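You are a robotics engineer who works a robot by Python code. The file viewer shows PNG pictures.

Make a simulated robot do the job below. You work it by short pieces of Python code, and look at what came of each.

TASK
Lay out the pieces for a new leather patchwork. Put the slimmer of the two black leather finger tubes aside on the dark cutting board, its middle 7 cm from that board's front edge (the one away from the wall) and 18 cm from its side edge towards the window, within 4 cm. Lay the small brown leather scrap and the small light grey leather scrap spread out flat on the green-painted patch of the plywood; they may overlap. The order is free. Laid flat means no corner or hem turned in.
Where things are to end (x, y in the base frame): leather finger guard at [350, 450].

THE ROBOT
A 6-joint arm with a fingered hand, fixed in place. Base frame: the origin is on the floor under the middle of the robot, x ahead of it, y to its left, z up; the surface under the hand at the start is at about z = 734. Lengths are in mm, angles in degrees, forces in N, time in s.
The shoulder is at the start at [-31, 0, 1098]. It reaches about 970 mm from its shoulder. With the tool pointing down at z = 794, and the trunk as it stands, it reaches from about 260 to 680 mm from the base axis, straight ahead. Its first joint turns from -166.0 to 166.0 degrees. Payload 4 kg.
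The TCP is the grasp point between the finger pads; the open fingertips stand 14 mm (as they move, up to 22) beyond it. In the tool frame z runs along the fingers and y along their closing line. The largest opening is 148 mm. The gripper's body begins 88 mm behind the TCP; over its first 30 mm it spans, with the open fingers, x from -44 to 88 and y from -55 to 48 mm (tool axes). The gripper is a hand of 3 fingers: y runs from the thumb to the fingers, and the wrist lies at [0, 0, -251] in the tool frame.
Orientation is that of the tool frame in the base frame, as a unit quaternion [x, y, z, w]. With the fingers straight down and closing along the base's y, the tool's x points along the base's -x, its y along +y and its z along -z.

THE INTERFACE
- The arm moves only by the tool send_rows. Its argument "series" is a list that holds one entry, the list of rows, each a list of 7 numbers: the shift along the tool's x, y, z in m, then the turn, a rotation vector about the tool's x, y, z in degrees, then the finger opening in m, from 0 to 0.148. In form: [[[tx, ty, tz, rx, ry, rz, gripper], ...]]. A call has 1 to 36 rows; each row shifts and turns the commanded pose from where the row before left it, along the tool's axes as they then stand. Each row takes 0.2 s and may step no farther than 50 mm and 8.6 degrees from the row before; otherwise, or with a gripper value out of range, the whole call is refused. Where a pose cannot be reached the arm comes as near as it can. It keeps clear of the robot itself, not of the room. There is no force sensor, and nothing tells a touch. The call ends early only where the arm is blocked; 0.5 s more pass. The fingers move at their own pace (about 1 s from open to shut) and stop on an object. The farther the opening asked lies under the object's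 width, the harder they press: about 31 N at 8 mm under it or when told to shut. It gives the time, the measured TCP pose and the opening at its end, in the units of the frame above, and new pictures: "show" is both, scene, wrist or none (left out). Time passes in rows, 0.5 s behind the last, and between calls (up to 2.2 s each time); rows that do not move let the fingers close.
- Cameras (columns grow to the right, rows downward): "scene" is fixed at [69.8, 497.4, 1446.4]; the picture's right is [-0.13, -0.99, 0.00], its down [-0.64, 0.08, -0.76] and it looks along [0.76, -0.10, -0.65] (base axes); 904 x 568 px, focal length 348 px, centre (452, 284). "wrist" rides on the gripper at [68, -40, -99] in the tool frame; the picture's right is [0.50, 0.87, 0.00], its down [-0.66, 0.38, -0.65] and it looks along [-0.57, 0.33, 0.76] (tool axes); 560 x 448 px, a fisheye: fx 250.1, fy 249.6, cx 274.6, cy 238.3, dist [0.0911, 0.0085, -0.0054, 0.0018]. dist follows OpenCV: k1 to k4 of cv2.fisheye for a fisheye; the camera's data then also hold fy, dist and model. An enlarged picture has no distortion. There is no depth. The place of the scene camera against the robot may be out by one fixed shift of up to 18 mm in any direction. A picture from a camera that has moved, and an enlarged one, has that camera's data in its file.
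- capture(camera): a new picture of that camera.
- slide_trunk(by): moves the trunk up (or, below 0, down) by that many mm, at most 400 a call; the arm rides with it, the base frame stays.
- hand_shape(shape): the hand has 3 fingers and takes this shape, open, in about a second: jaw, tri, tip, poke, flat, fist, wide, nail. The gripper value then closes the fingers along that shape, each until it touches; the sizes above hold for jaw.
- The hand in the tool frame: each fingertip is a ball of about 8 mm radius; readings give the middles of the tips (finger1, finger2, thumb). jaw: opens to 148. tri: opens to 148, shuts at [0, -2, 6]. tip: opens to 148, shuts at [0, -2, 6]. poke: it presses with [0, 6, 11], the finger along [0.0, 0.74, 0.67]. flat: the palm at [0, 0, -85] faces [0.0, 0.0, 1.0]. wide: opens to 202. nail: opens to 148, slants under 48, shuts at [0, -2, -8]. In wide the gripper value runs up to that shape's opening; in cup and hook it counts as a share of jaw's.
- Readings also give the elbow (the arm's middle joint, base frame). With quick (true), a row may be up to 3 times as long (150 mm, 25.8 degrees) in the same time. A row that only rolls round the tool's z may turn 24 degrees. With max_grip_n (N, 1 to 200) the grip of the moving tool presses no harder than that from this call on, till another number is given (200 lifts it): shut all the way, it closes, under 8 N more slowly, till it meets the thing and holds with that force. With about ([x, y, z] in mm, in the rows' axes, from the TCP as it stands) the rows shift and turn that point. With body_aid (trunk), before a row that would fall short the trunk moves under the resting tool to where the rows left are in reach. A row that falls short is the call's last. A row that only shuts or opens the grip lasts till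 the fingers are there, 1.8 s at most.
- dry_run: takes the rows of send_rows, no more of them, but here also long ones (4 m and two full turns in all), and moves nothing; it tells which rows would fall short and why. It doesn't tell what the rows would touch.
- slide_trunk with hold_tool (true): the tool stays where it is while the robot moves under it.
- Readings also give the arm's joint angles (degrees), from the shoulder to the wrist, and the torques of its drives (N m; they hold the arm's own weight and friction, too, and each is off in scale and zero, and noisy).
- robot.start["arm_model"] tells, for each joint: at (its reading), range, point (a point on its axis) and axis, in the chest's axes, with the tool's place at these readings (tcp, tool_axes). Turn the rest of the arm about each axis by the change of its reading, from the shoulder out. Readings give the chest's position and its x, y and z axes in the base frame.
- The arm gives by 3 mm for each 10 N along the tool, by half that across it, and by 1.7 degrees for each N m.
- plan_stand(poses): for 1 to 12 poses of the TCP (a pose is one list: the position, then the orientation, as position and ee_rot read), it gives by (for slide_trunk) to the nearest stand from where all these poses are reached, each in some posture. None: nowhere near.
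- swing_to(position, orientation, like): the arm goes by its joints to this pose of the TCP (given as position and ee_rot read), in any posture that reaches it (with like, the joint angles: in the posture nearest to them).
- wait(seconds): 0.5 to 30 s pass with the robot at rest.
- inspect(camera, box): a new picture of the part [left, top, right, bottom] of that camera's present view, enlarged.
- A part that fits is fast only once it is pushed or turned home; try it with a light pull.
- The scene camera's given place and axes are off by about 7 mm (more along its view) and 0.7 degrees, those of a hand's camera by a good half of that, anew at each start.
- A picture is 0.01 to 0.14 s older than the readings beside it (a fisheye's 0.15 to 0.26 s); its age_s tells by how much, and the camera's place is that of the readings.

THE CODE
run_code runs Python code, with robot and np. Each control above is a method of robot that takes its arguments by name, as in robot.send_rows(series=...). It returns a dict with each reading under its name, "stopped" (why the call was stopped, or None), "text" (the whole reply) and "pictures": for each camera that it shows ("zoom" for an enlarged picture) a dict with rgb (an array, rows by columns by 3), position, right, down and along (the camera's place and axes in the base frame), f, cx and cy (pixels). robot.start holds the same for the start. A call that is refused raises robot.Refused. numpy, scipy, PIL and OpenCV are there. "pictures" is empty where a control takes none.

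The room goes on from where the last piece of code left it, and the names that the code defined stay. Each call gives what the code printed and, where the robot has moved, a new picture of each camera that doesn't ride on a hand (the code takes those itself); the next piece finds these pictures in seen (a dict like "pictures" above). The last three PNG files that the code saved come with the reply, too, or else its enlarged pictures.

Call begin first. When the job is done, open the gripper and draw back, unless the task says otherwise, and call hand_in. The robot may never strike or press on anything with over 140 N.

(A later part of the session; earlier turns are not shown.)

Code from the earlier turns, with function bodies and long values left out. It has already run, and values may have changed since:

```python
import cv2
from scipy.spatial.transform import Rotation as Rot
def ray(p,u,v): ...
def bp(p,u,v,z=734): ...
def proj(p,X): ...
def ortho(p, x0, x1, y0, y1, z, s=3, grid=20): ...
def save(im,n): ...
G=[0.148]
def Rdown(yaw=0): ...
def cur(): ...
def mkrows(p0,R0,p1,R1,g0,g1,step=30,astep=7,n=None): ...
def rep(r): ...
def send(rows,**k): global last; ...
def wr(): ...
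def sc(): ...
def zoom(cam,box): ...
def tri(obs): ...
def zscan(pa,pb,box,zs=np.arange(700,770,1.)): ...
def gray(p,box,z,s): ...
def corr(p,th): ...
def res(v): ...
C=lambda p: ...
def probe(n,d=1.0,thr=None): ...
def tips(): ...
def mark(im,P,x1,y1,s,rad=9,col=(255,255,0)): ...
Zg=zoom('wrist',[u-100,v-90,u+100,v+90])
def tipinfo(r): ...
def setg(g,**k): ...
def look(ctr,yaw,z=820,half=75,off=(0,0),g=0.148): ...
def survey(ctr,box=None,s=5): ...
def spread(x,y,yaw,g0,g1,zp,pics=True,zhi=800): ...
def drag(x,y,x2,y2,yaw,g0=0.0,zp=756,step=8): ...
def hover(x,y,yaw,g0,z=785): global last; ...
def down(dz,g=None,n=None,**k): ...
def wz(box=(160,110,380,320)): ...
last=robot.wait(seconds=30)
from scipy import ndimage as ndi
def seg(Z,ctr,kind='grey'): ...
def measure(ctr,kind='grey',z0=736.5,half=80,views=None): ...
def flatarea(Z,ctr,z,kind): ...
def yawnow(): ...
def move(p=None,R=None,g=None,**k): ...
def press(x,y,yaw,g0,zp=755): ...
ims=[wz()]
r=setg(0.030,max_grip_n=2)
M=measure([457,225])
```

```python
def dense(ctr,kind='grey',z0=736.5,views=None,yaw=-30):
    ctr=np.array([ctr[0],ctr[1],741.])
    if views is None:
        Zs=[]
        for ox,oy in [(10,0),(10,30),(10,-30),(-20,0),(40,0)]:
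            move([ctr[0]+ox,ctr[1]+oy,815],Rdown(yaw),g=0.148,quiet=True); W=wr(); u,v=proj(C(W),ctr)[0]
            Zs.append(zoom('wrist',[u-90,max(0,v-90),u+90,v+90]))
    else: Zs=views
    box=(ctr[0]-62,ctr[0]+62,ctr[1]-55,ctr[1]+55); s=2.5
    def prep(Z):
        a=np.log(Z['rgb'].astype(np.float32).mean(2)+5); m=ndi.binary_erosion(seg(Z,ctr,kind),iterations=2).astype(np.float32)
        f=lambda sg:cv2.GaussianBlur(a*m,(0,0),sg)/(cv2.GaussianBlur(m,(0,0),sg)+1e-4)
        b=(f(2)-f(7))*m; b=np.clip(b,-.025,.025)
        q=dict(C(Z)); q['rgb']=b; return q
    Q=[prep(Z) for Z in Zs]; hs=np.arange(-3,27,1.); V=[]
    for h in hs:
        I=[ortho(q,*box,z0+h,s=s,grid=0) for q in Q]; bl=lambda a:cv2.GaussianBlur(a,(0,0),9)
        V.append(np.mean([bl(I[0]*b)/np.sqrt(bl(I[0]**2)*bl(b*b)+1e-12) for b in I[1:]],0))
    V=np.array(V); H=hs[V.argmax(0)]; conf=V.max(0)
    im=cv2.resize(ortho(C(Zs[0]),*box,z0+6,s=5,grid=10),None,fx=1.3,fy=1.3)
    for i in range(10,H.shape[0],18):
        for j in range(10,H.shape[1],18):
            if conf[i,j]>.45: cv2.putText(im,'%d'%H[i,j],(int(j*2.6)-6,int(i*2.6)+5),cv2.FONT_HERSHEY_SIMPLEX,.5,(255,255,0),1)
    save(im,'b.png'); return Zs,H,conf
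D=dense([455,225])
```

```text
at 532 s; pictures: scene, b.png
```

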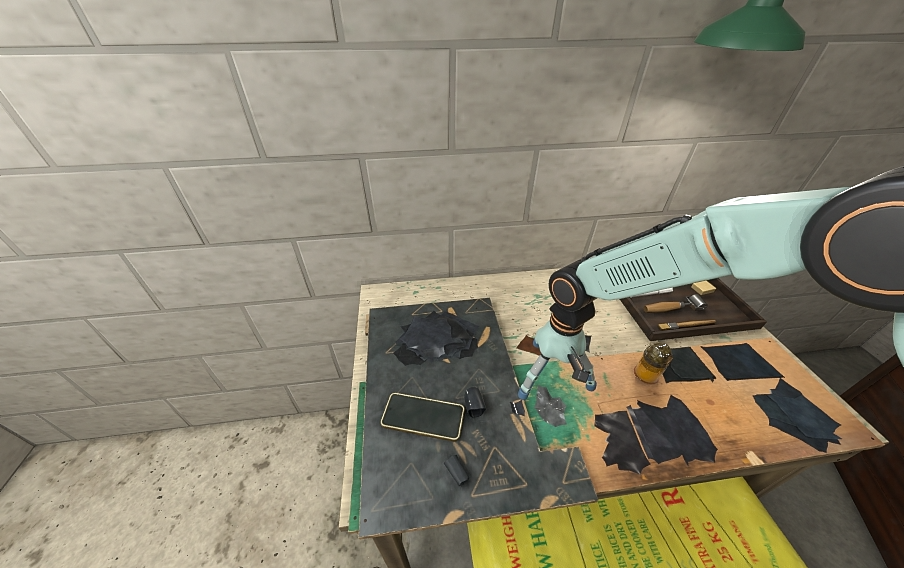

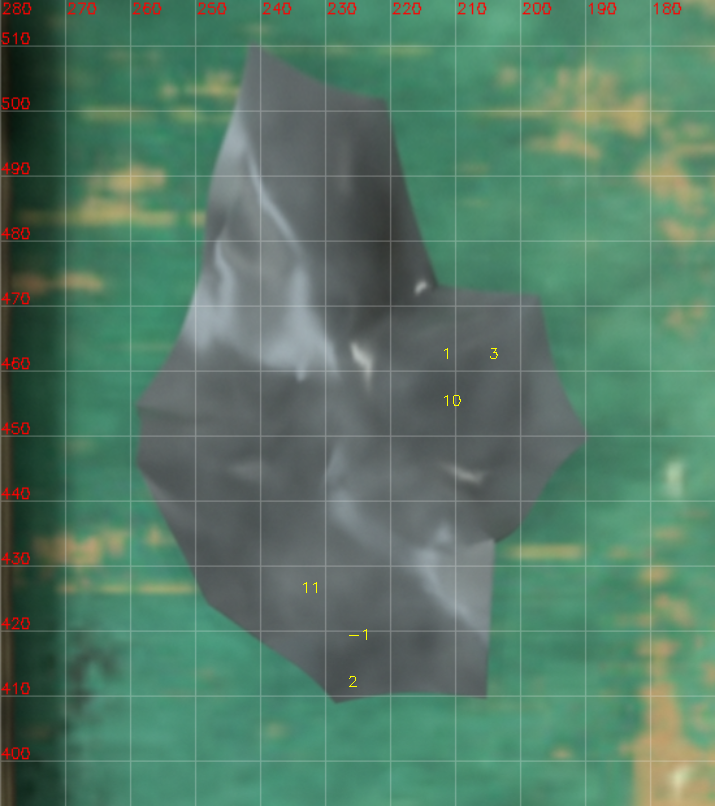

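```python
move([470,200,880],Rdown(-60),g=0.148)
ims=[];ims2=[]
for sh in ['fist','poke','flat']:
    last=robot.hand_shape(shape=sh); r=robot.wait(seconds=1); print(sh,r['fingertips'],r['finger_gap'])
    ims.append(zoom('scene',[535,305,635,400])['rgb'][:,150:750]); ims2.append(wr()['rgb'])
save(np.hstack(ims),'a.png'); save(np.hstack(ims2),'b.png')
last=robot.hand_shape(shape='jaw'); G[0]=.148
```

```text
t 533.8 pos [469.0, 198.4, 877.4] rot [179.9  -0.1 119.7] gap 147.4 stop None
fist [[-13.5, -9.0, -16.1], [14.5, -22.2, -34.9], [0.3, 32.2, -36.1]] 0.1
poke [[17.0, 10.2, -32.4], [-15.3, 8.9, -32.8], [0.8, -0.2, 6.3]] 0.1
flat [[13.3, 12.3, 14.1], [-15.5, 7.8, 14.8], [0.0, 33.4, -11.1]] 142.1
at 543 s; pictures: scene, a.png, b.png
```

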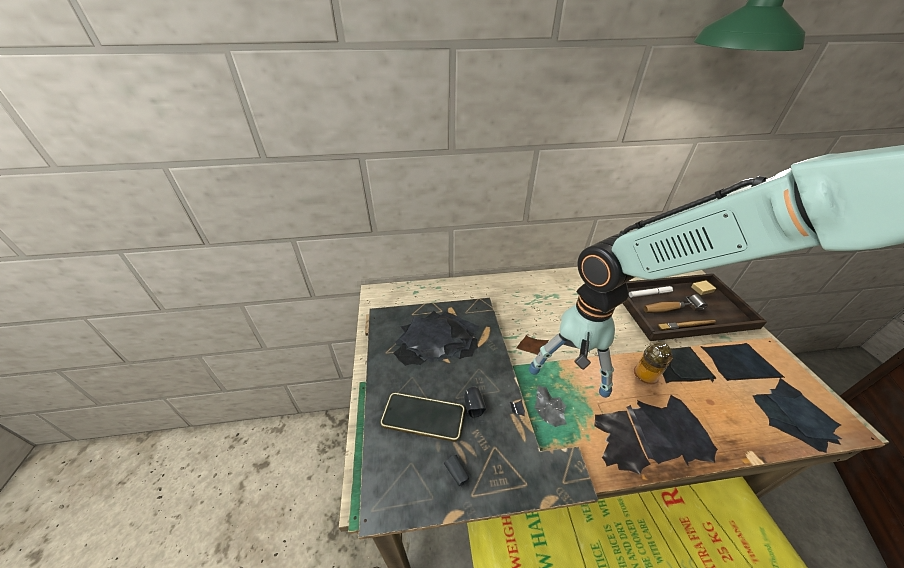

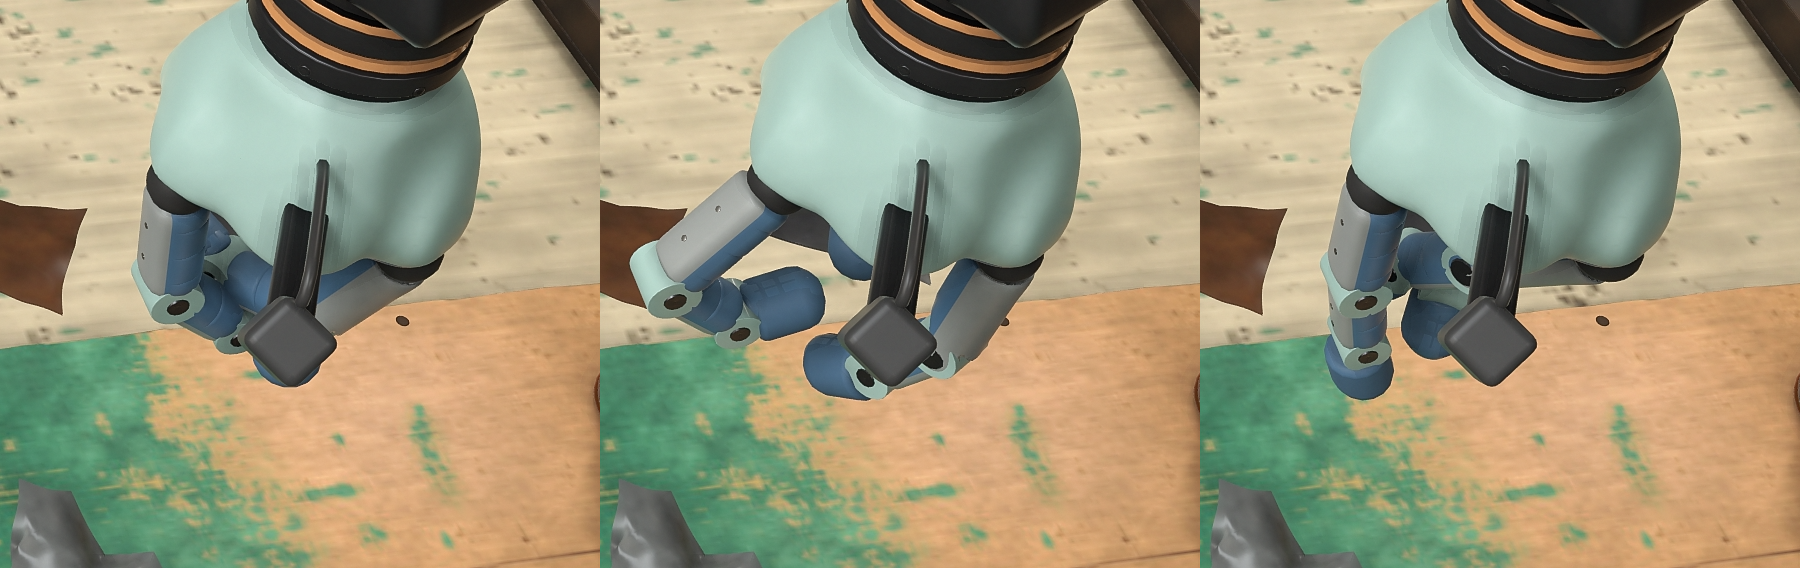

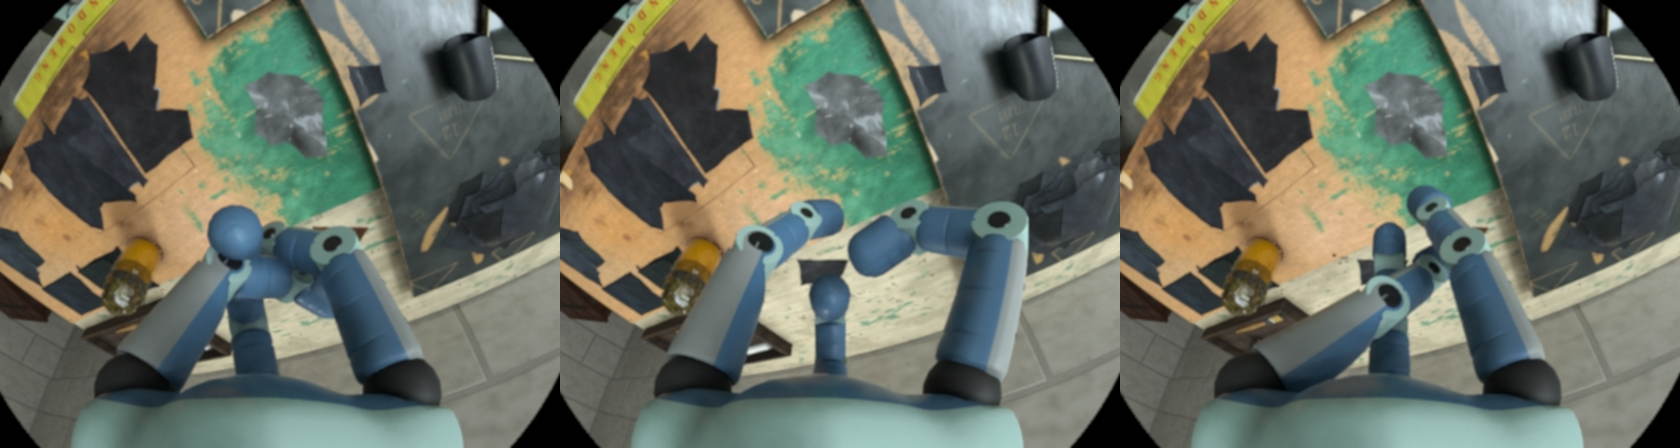

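```python
def cycle(x,y,yaw,g0,g1,zp=754.8,ctr=None,gend=None,F=2,kind='grey'):
    global M
    press(x,y,yaw,g0,zp); ims=[wz()]
    if g1 is not None:
        r=setg(g1,max_grip_n=F if g1<g0 else 1); print(tipinfo(r)); ims.append(wz()); print(tipinfo(robot.wait(seconds=.5)))
    ims.append(zoom('scene',[515,370,595,445])['rgb'][:560])
    if gend is not None: setg(gend,max_grip_n=1); robot.wait(seconds=.5)
    save(np.hstack(ims),'b.png')
    down(-12,n=4); down(-30,n=2)
    M=measure(ctr if ctr is not None else M['c'],kind=kind)
cycle(464,227,-15,0.031,0.026,gend=0.031,ctr=[455,225])
```

```text
[462.2, 227.3, 756.5] gap 30.0 r [23.3 23.5 23.1] z [6.  6.  5.9] [-22.03  -2.59]
gap 29.9 r [20.4 19.8 20.8] z [5.7 5.7 4.7]
gap 29.3 r [20.4 19.8 20.8] z [5.7 5.7 4.7]
[462.8, 228.0, 768.0] gap 30.6 r [23.3 23.5 23.1] z [6.5 5.5 5.9] [-22.78  -3.46]
[462.9, 228.8, 797.4] gap 30.6 r [23.3 23.5 23.1] z [6.5 5.5 5.9] [-21.84  -3.93]
area 3943 hmax 17.0 hmean 5.9 centre [450.61 225.08] x 411.0 501.0 y 189.0 259.0
at 569 s; pictures: scene, c.png, a.png
```

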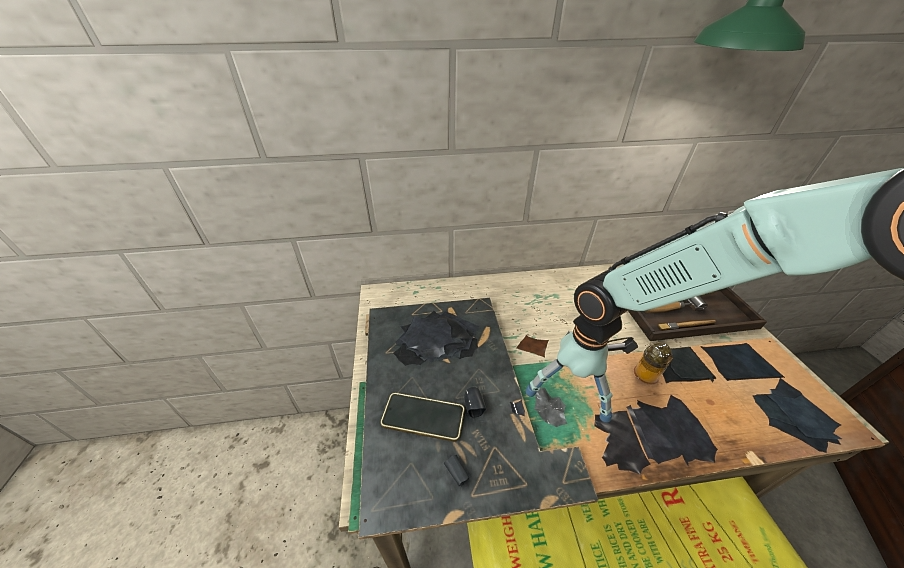

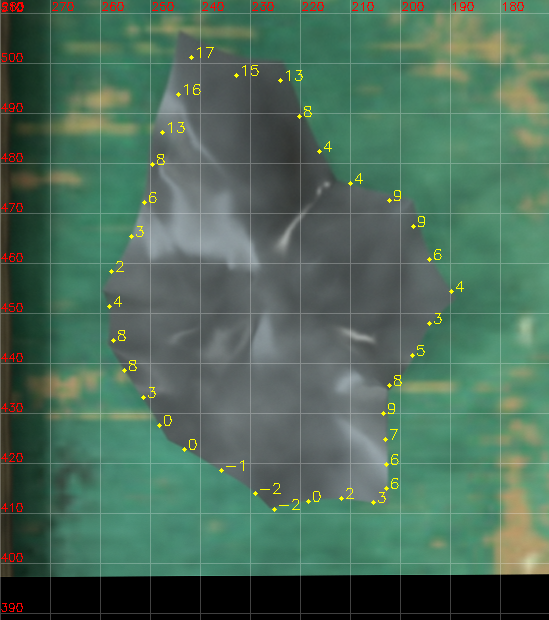

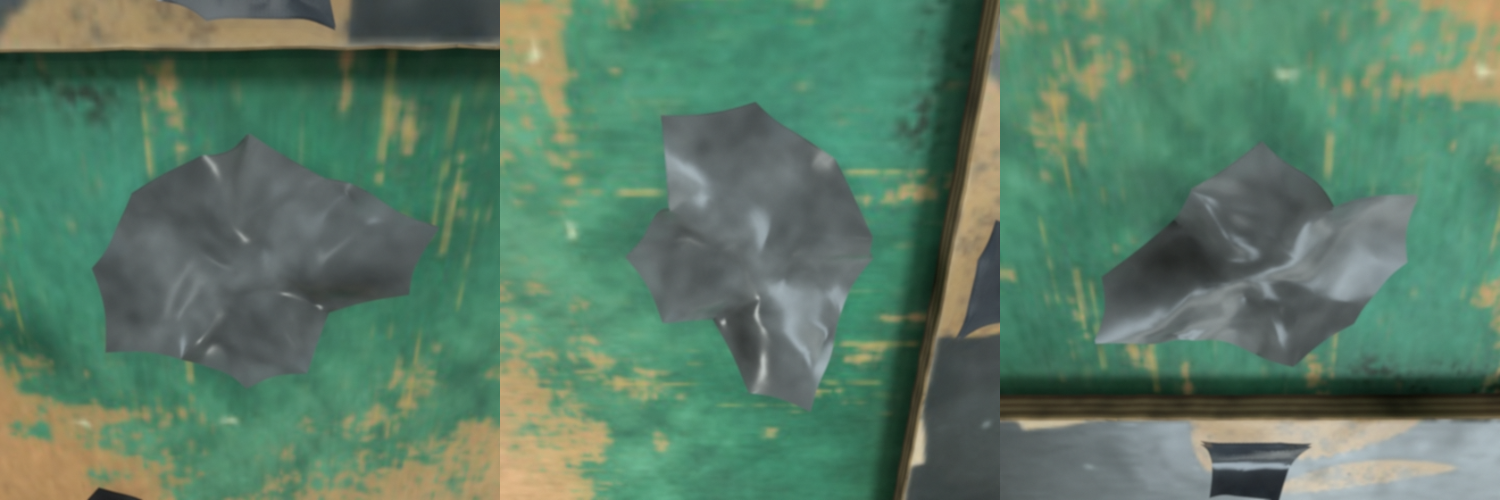

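View /workdir/runs/start0/b.png

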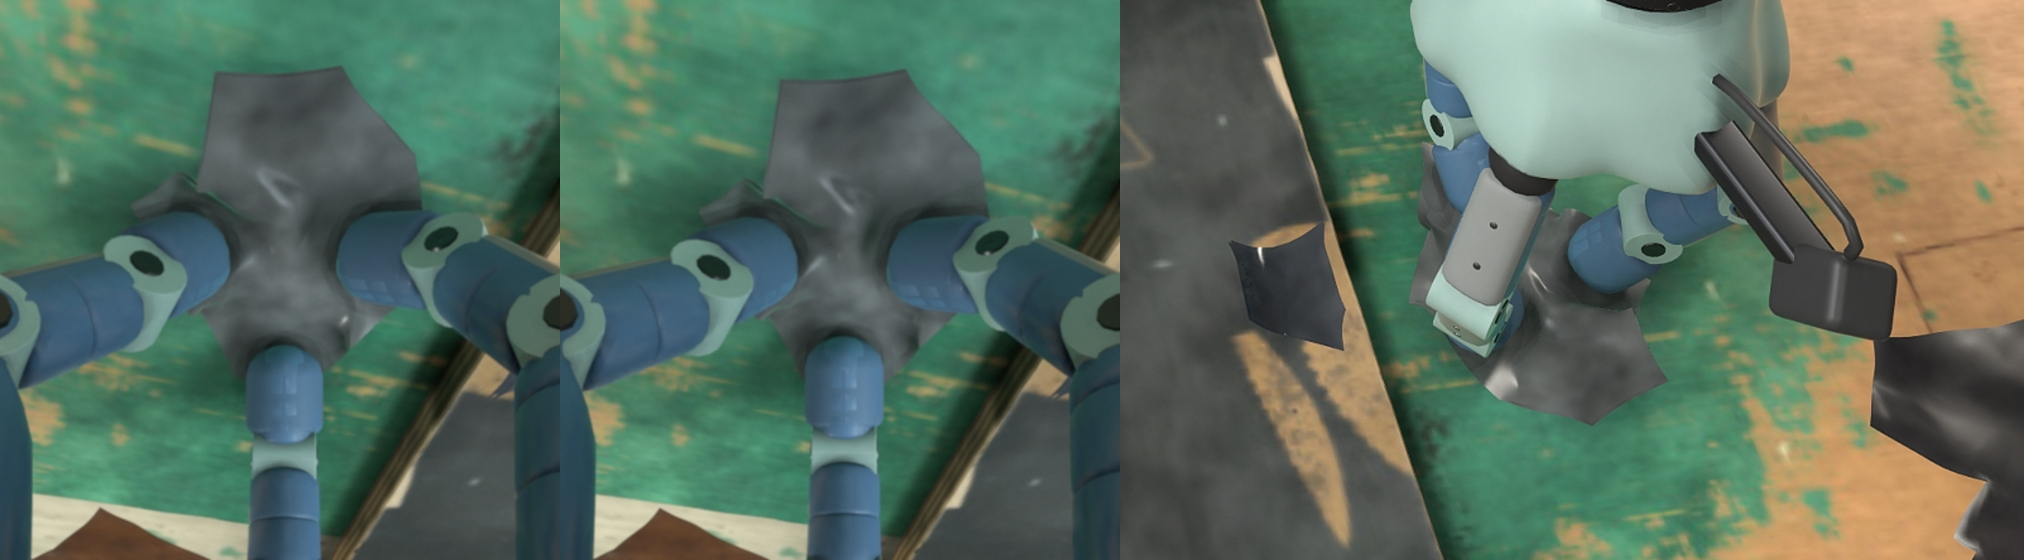

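```python
press(461,208.5,13,0.056,754.5)
ims=[wz()]
r=setg(0.046,max_grip_n=3); print(tipinfo(r)); ims.append(wz()); print(tipinfo(robot.wait(seconds=.5)))
save(np.hstack(ims),'b.png')
save(zoom('scene',[515,375,595,445])['rgb'],'a.png')
```

```text
[462.3, 208.9, 755.9] gap 55.1 r [35.8 35.6 36.3] z [6.1 5.9 6.5] [-18.92  -1.44]
gap 45.3 r [31.6 31.7 29.5] z [5.4 5.8 6.3]
gap 47.5 r [31.9 31.7 30.9] z [5.8 5.8 6.3]
at 579 s; pictures: scene, b.png, a.png
```

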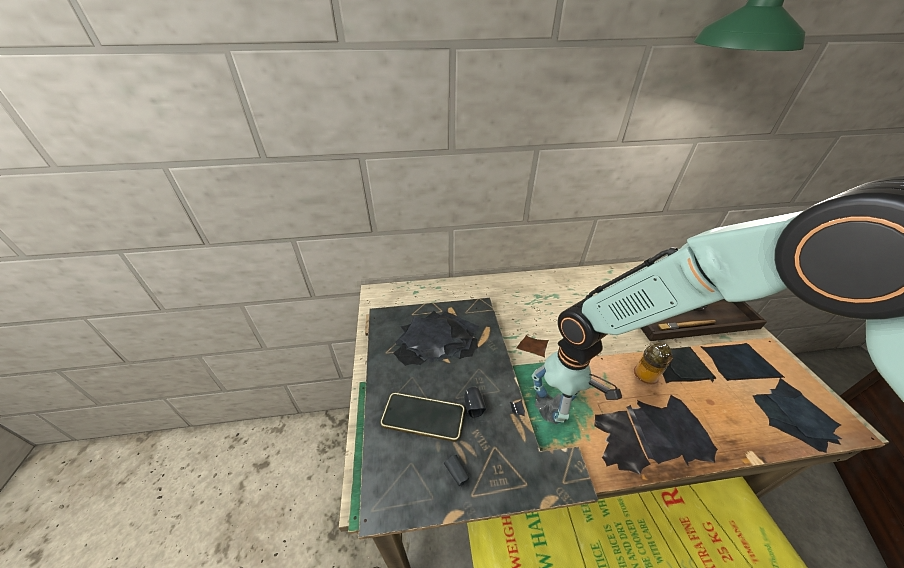

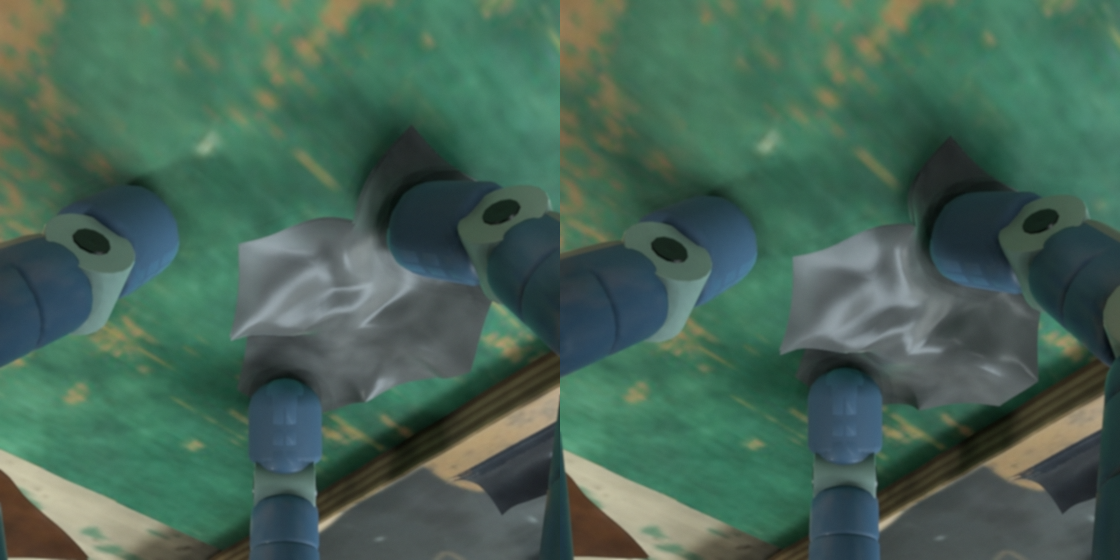

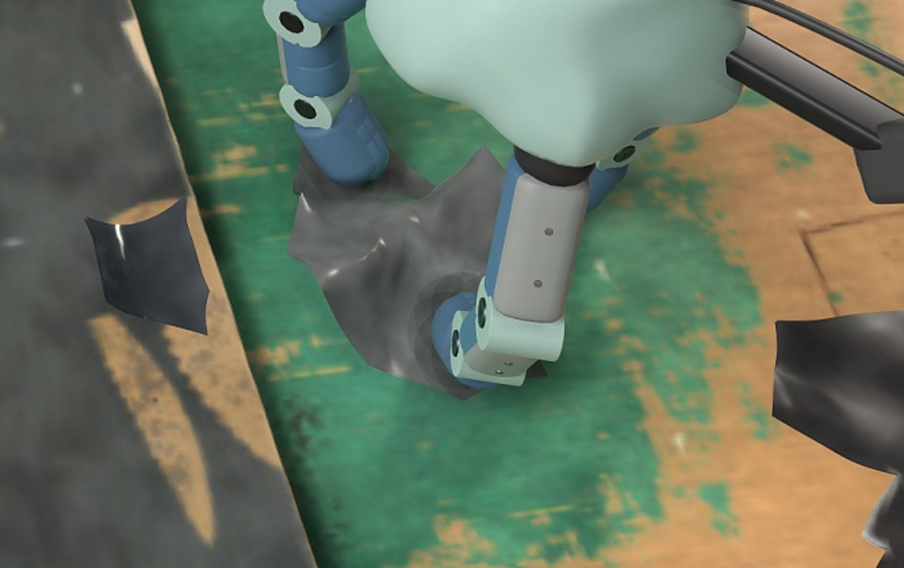

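```python
r=setg(0.066,max_grip_n=1); print(tipinfo(r)); a=wz(); b=zoom('scene',[515,375,595,445])['rgb'][:560]
save(np.hstack([a,b]),'b.png')
down(-12,n=4); down(-30,n=2)
M=measure([455,225])
```

```text
gap 68.0 r [39.5 42.2 40.7] z [4.9 4.9 5.7]
[463.2, 208.0, 763.8] gap 66.9 r [41.6 41.6 40.7] z [5.6 5.7 5.7] [-22.58  -2.87]
[462.3, 207.5, 796.4] gap 66.9 r [41.6 41.6 40.7] z [5.6 5.7 5.7] [-22.28  -3.45]
area 3871 hmax 16.5 hmean 7.5 centre [437.86 225.48] x 399.0 489.0 y 190.0 259.0
at 596 s; pictures: scene, b.png, c.png, a.png
```

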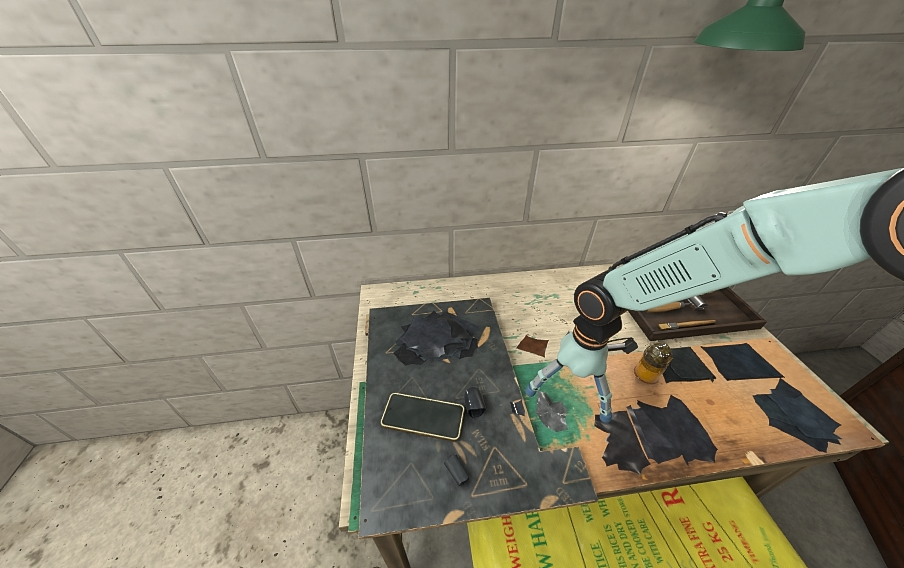

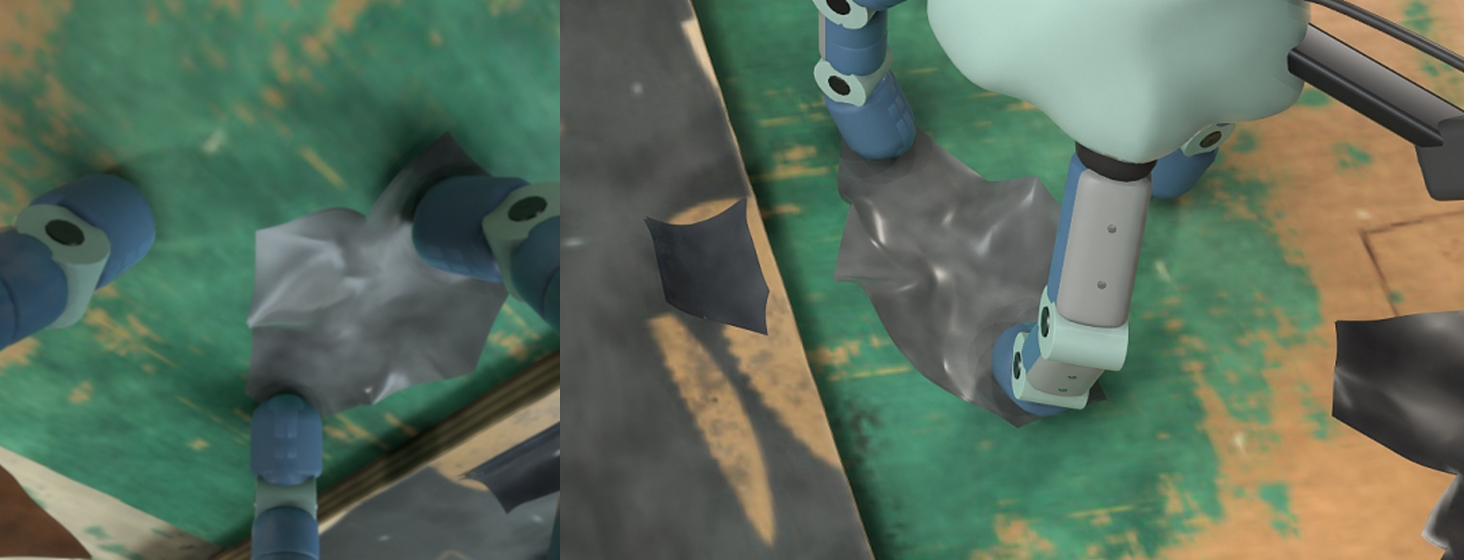

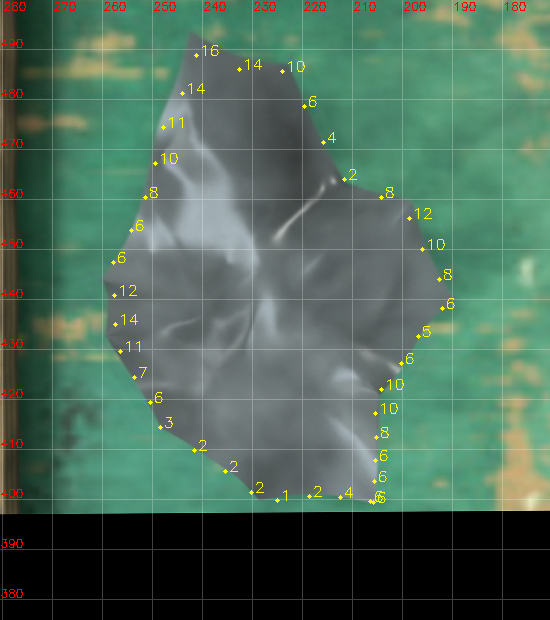

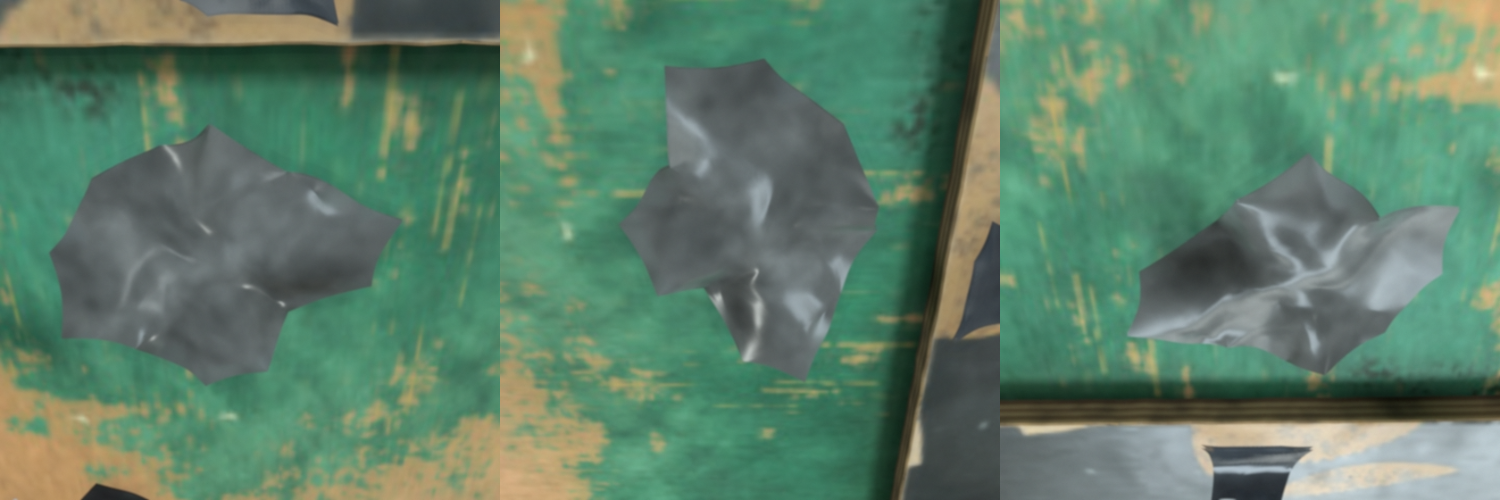

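```python
Zs=M['Zs']
print(tri([(C(Zs[0]),270,320),(C(Zs[2]),287,304)]))
def aimR(yaw,tilt):
    R=Rdown(yaw); ax=R.apply([0.5,0.866,0])   # camera's right axis
    return Rot.from_rotvec(np.radians(tilt)*ax)*R
R=aimR(60,40); print(R.apply([-0.57,0.33,0.76]),R.apply([68,-40,-99]),R.apply([0,0,-251]))
R=aimR(60,-40); print(R.apply([-0.57,0.33,0.76]),R.apply([68,-40,-99]),R.apply([0,0,-251]))
m=seg(Zg,[391,-160,736]); im=Zg['rgb'].copy(); im[m^ndi.binary_erosion(m)]=(255,0,0)
m2=seg(Zs[1],[440,225,741]); im2=Zs[1]['rgb'].copy(); im2[m2^ndi.binary_erosion(m2)]=(255,0,0)
save(np.hstack([im,im2]),'a.png')
```

```text
(array([451.55, 226.26, 750.36]), [0.2, 0.2])
[-0.    0.02 -1.01] [  0.64   3.2  126.55] [ -0.   161.34 192.28]
[-0.    0.99 -0.16] [   0.64 -124.07   25.13] [   0.   -161.34  192.28]
at 596 s; pictures: a.png
```

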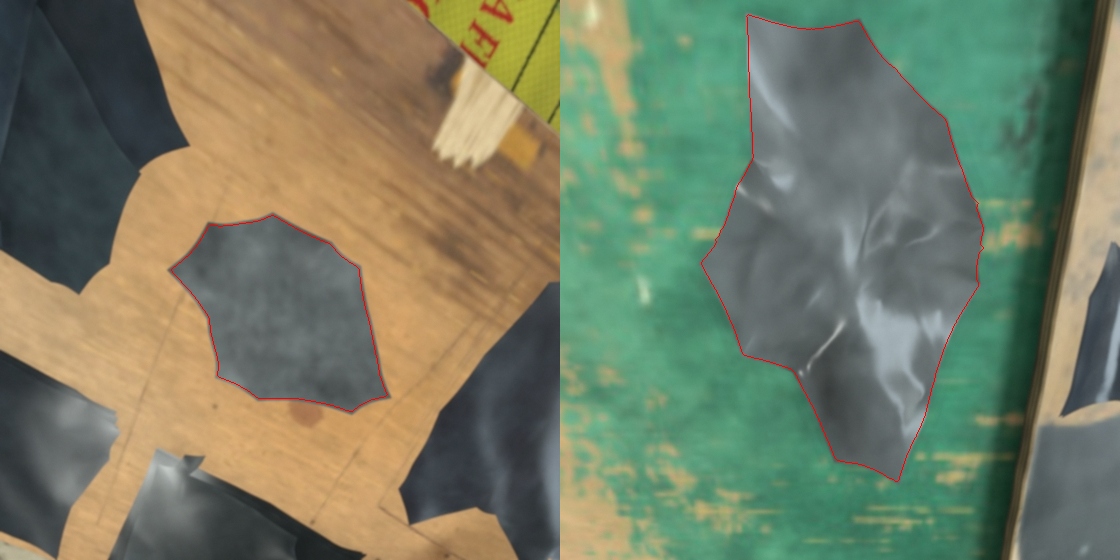

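```python
move([450,225,830],Rdown(-30),g=0.148,quiet=True)
move([460,290,830],Rdown(-120),quiet=True)
move([460,290,800],Rdown(-120))
W=wr(); u,v=proj(C(W),[455,240,744])[0]; print(u,v)
Za=zoom('wrist',[u-55,v-45,u+55,v+45])
move([455,235,790],Rdown(-120))
W=wr(); u,v=proj(C(W),[458,245,744])[0]; print(u,v)
Zc=zoom('wrist',[u-60,v-50,u+60,v+50])
save(np.hstack([Za['rgb'],Zc['rgb']]),'a.png')
move([455,200,830],Rdown(-60),quiet=True)
move([480,130,860],Rdown(-60),quiet=True)
save(zoom('scene',[525,385,580,440])['rgb'],'b.png')
```

```text
t 602.3 pos [459.9, 292.1, 800.5] rot [-179.9   -0.1   60.2] gap 147.3 stop None
268.9130100454133 237.90507870463054
t 603.6 pos [455.7, 233.2, 789.4] rot [-180.    -0.2   60.1] gap 147.3 stop None
277.86403263454935 173.11543969425543
at 607 s; pictures: scene, a.png, b.png
```

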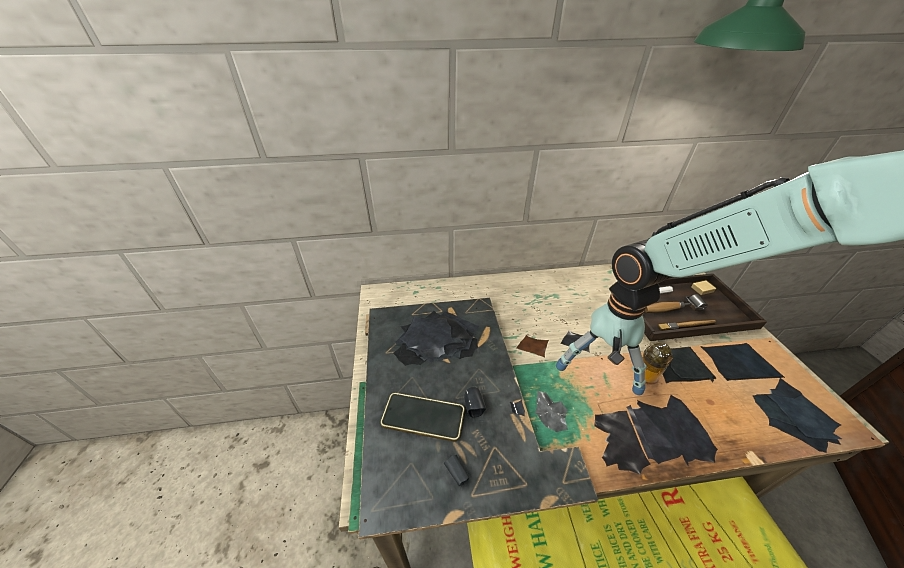

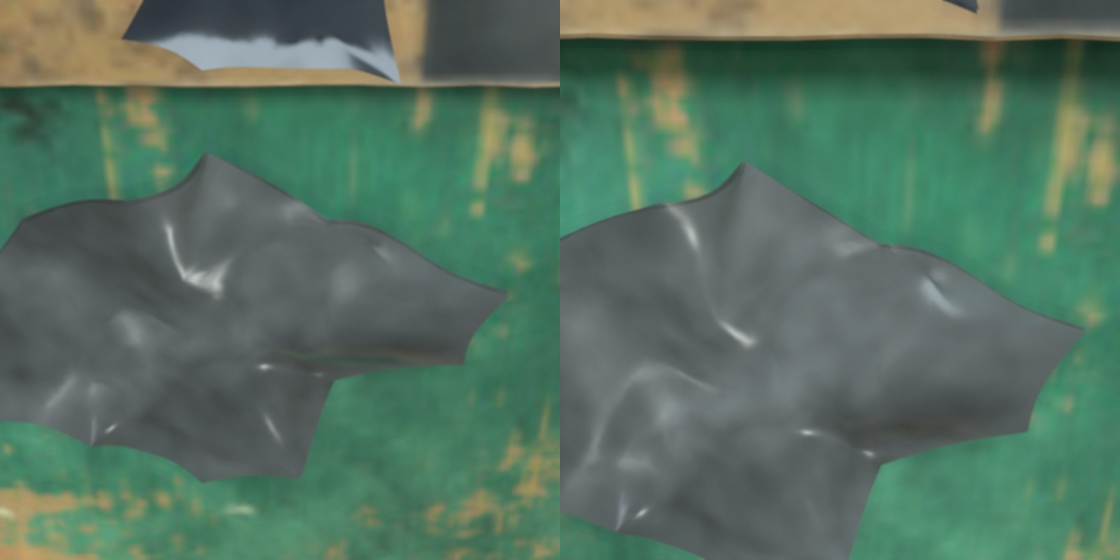

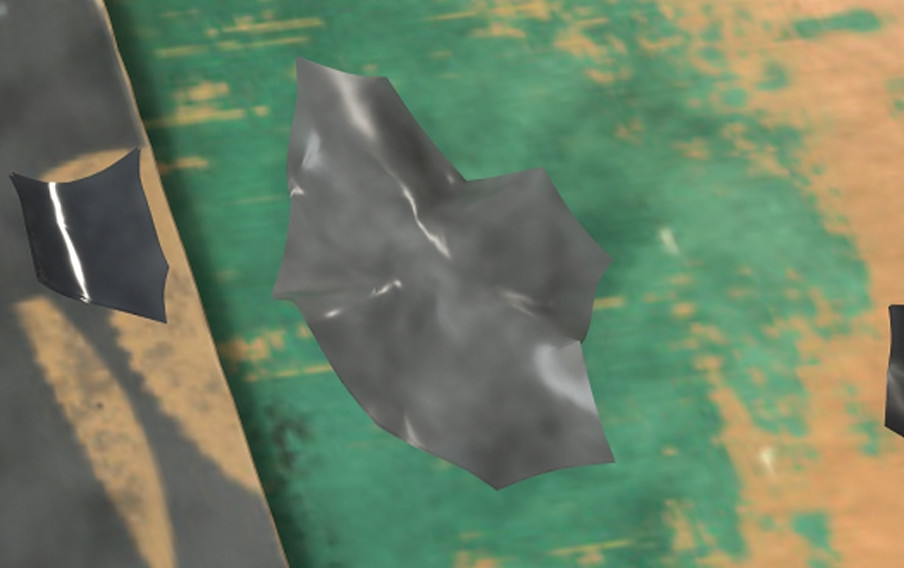

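```python
move([460,200,830],Rdown(-100),quiet=True)
press(457,232,-135,0.024,753.5)
ims=[wz((180,130,370,300))]
r=setg(0.036,max_grip_n=1); print(tipinfo(r)); ims.append(wz((180,130,370,300))); print(tipinfo(robot.wait(seconds=.5)))
r=setg(0.046,max_grip_n=1); print(tipinfo(r)); ims.append(wz((180,130,370,300))); print(tipinfo(robot.wait(seconds=.5)))
save(np.hstack(ims),'b.png')
down(-12,n=4); down(-30,n=2)
M=measure([445,225])
```

```text
[457.9, 233.3, 755.3] gap 23.9 r [21.5 18.8 20.2] z [5.4 5.6 5.5] [-20.76  -2.32]
gap 40.1 r [27.6 27.2 25.6] z [4.9 4.6 4.4]
gap 37.4 r [25.6 26.8 24.7] z [5.  5.8 4.7]
gap 49.1 r [29.7 31.7 32.4] z [4.9 4.6 5.5]
gap 46.4 r [29.3 30.2 30.9] z [6.3 4.6 5.9]
[459.2, 230.9, 765.3] gap 45.3 r [29.3 30.1 30.1] z [6.3 4.4 6.1] [-23.05  -2.91]
[457.5, 232.7, 795.7] gap 47.6 r [31.3 31.7 31.1] z [6.3 6.4 6.4] [-21.69  -3.88]
area 4011 hmax 15.0 hmean 6.1 centre [438.54 225.42] x 398.0 491.0 y 191.0 260.0
at 633 s; pictures: scene, b.png, c.png, a.png
```

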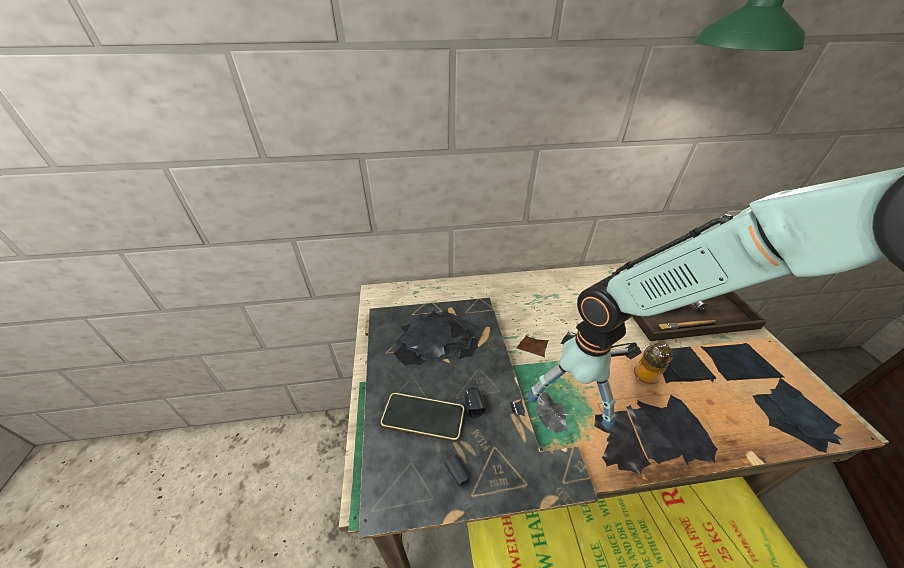

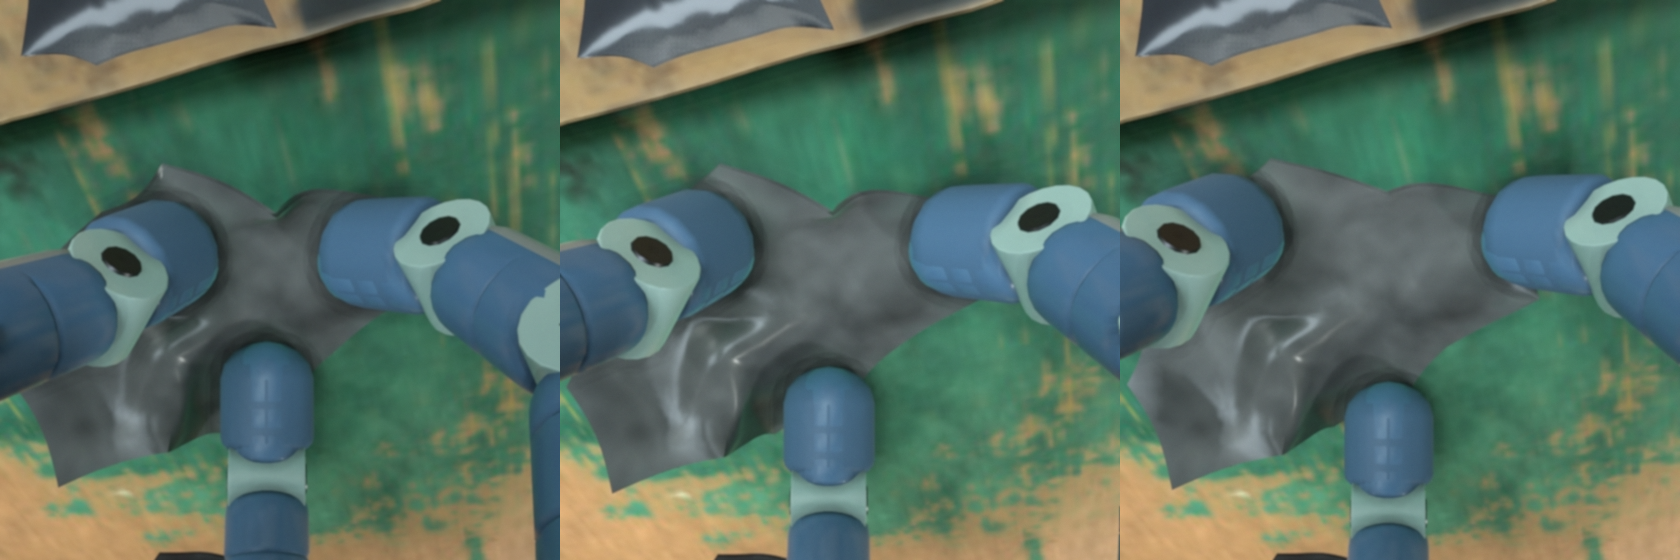

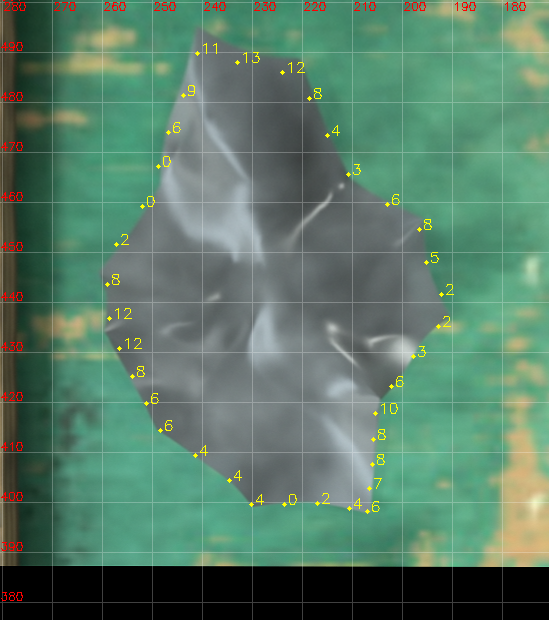

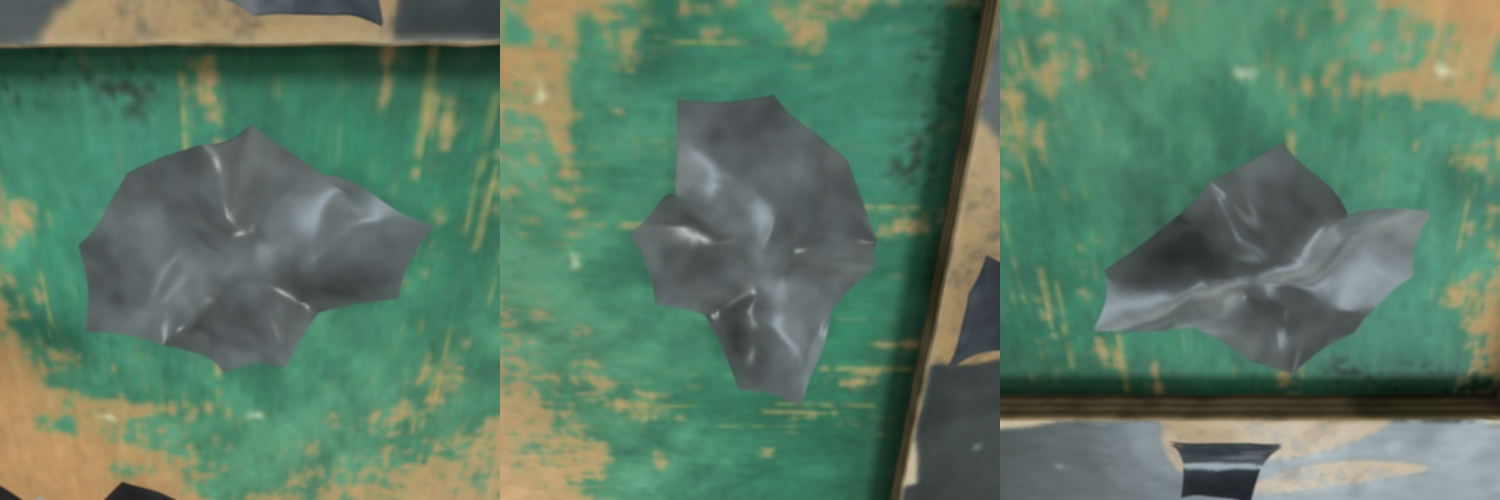

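```python
def stroke(x,y,yaw,g0,g1,zp=752.5,steps=1):
    press(x,y,yaw,g0,zp); a=wz()
    for g in np.linspace(g0,g1,steps+1)[1:]:
        r=setg(float(g),max_grip_n=1)
    print(tipinfo(r)); b=wz(); print(tipinfo(robot.wait(seconds=.5)))
    down(-12,n=4); down(-25,n=2)
    return a,b
a,b=stroke(438,226,-90,0.012,0.040)
c,d_=stroke(438,226,-30,0.012,0.040)
save(np.hstack([cv2.resize(i,(420,420)) for i in (a,b,c,d_)]),'b.png')
M=measure([445,225])
```

```text
[437.9, 228.5, 756.5] gap 11.6 r [13.5 13.2 13.9] z [5.8 6.5 7.1] [-17.59  -1.29]
gap 50.0 r [28.5 31.6 33.6] z [4.8 4.2 5.1]
gap 49.3 r [28.5 31.2 32.8] z [4.8 5.6 5.7]
[437.1, 226.7, 764.5] gap 42.1 r [27.9 29.5 30.5] z [6.3 6.  6.9] [-22.5   -2.51]
[437.5, 226.7, 791.3] gap 39.1 r [28.5 28.6 27.8] z [5.7 6.2 6.4] [-21.28  -3.45]
[438.7, 225.9, 756.2] gap 11.3 r [13.5 14.5 14.4] z [6.6 5.9 6.4] [-16.75  -1.26]
gap 39.3 r [31.7 31.1 27.9] z [7.3 7.1 5.8]
gap 40.5 r [25.1 27.7 27.8] z [5.9 4.4 4.4]
[438.0, 226.9, 764.1] gap 38.1 r [28.  27.6 28.8] z [6.8 6.2 5.8] [-21.91  -3.4 ]
[438.8, 226.1, 789.7] gap 38.1 r [28.  27.6 28.8] z [6.8 6.2 5.8] [-21.75  -3.06]
area 4144 hmax 12.0 hmean 1.7 centre [439.98 230.9 ] x 400.0 494.0 y 195.0 267.0
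at 671 s; pictures: scene, b.png, c.png, a.png
```

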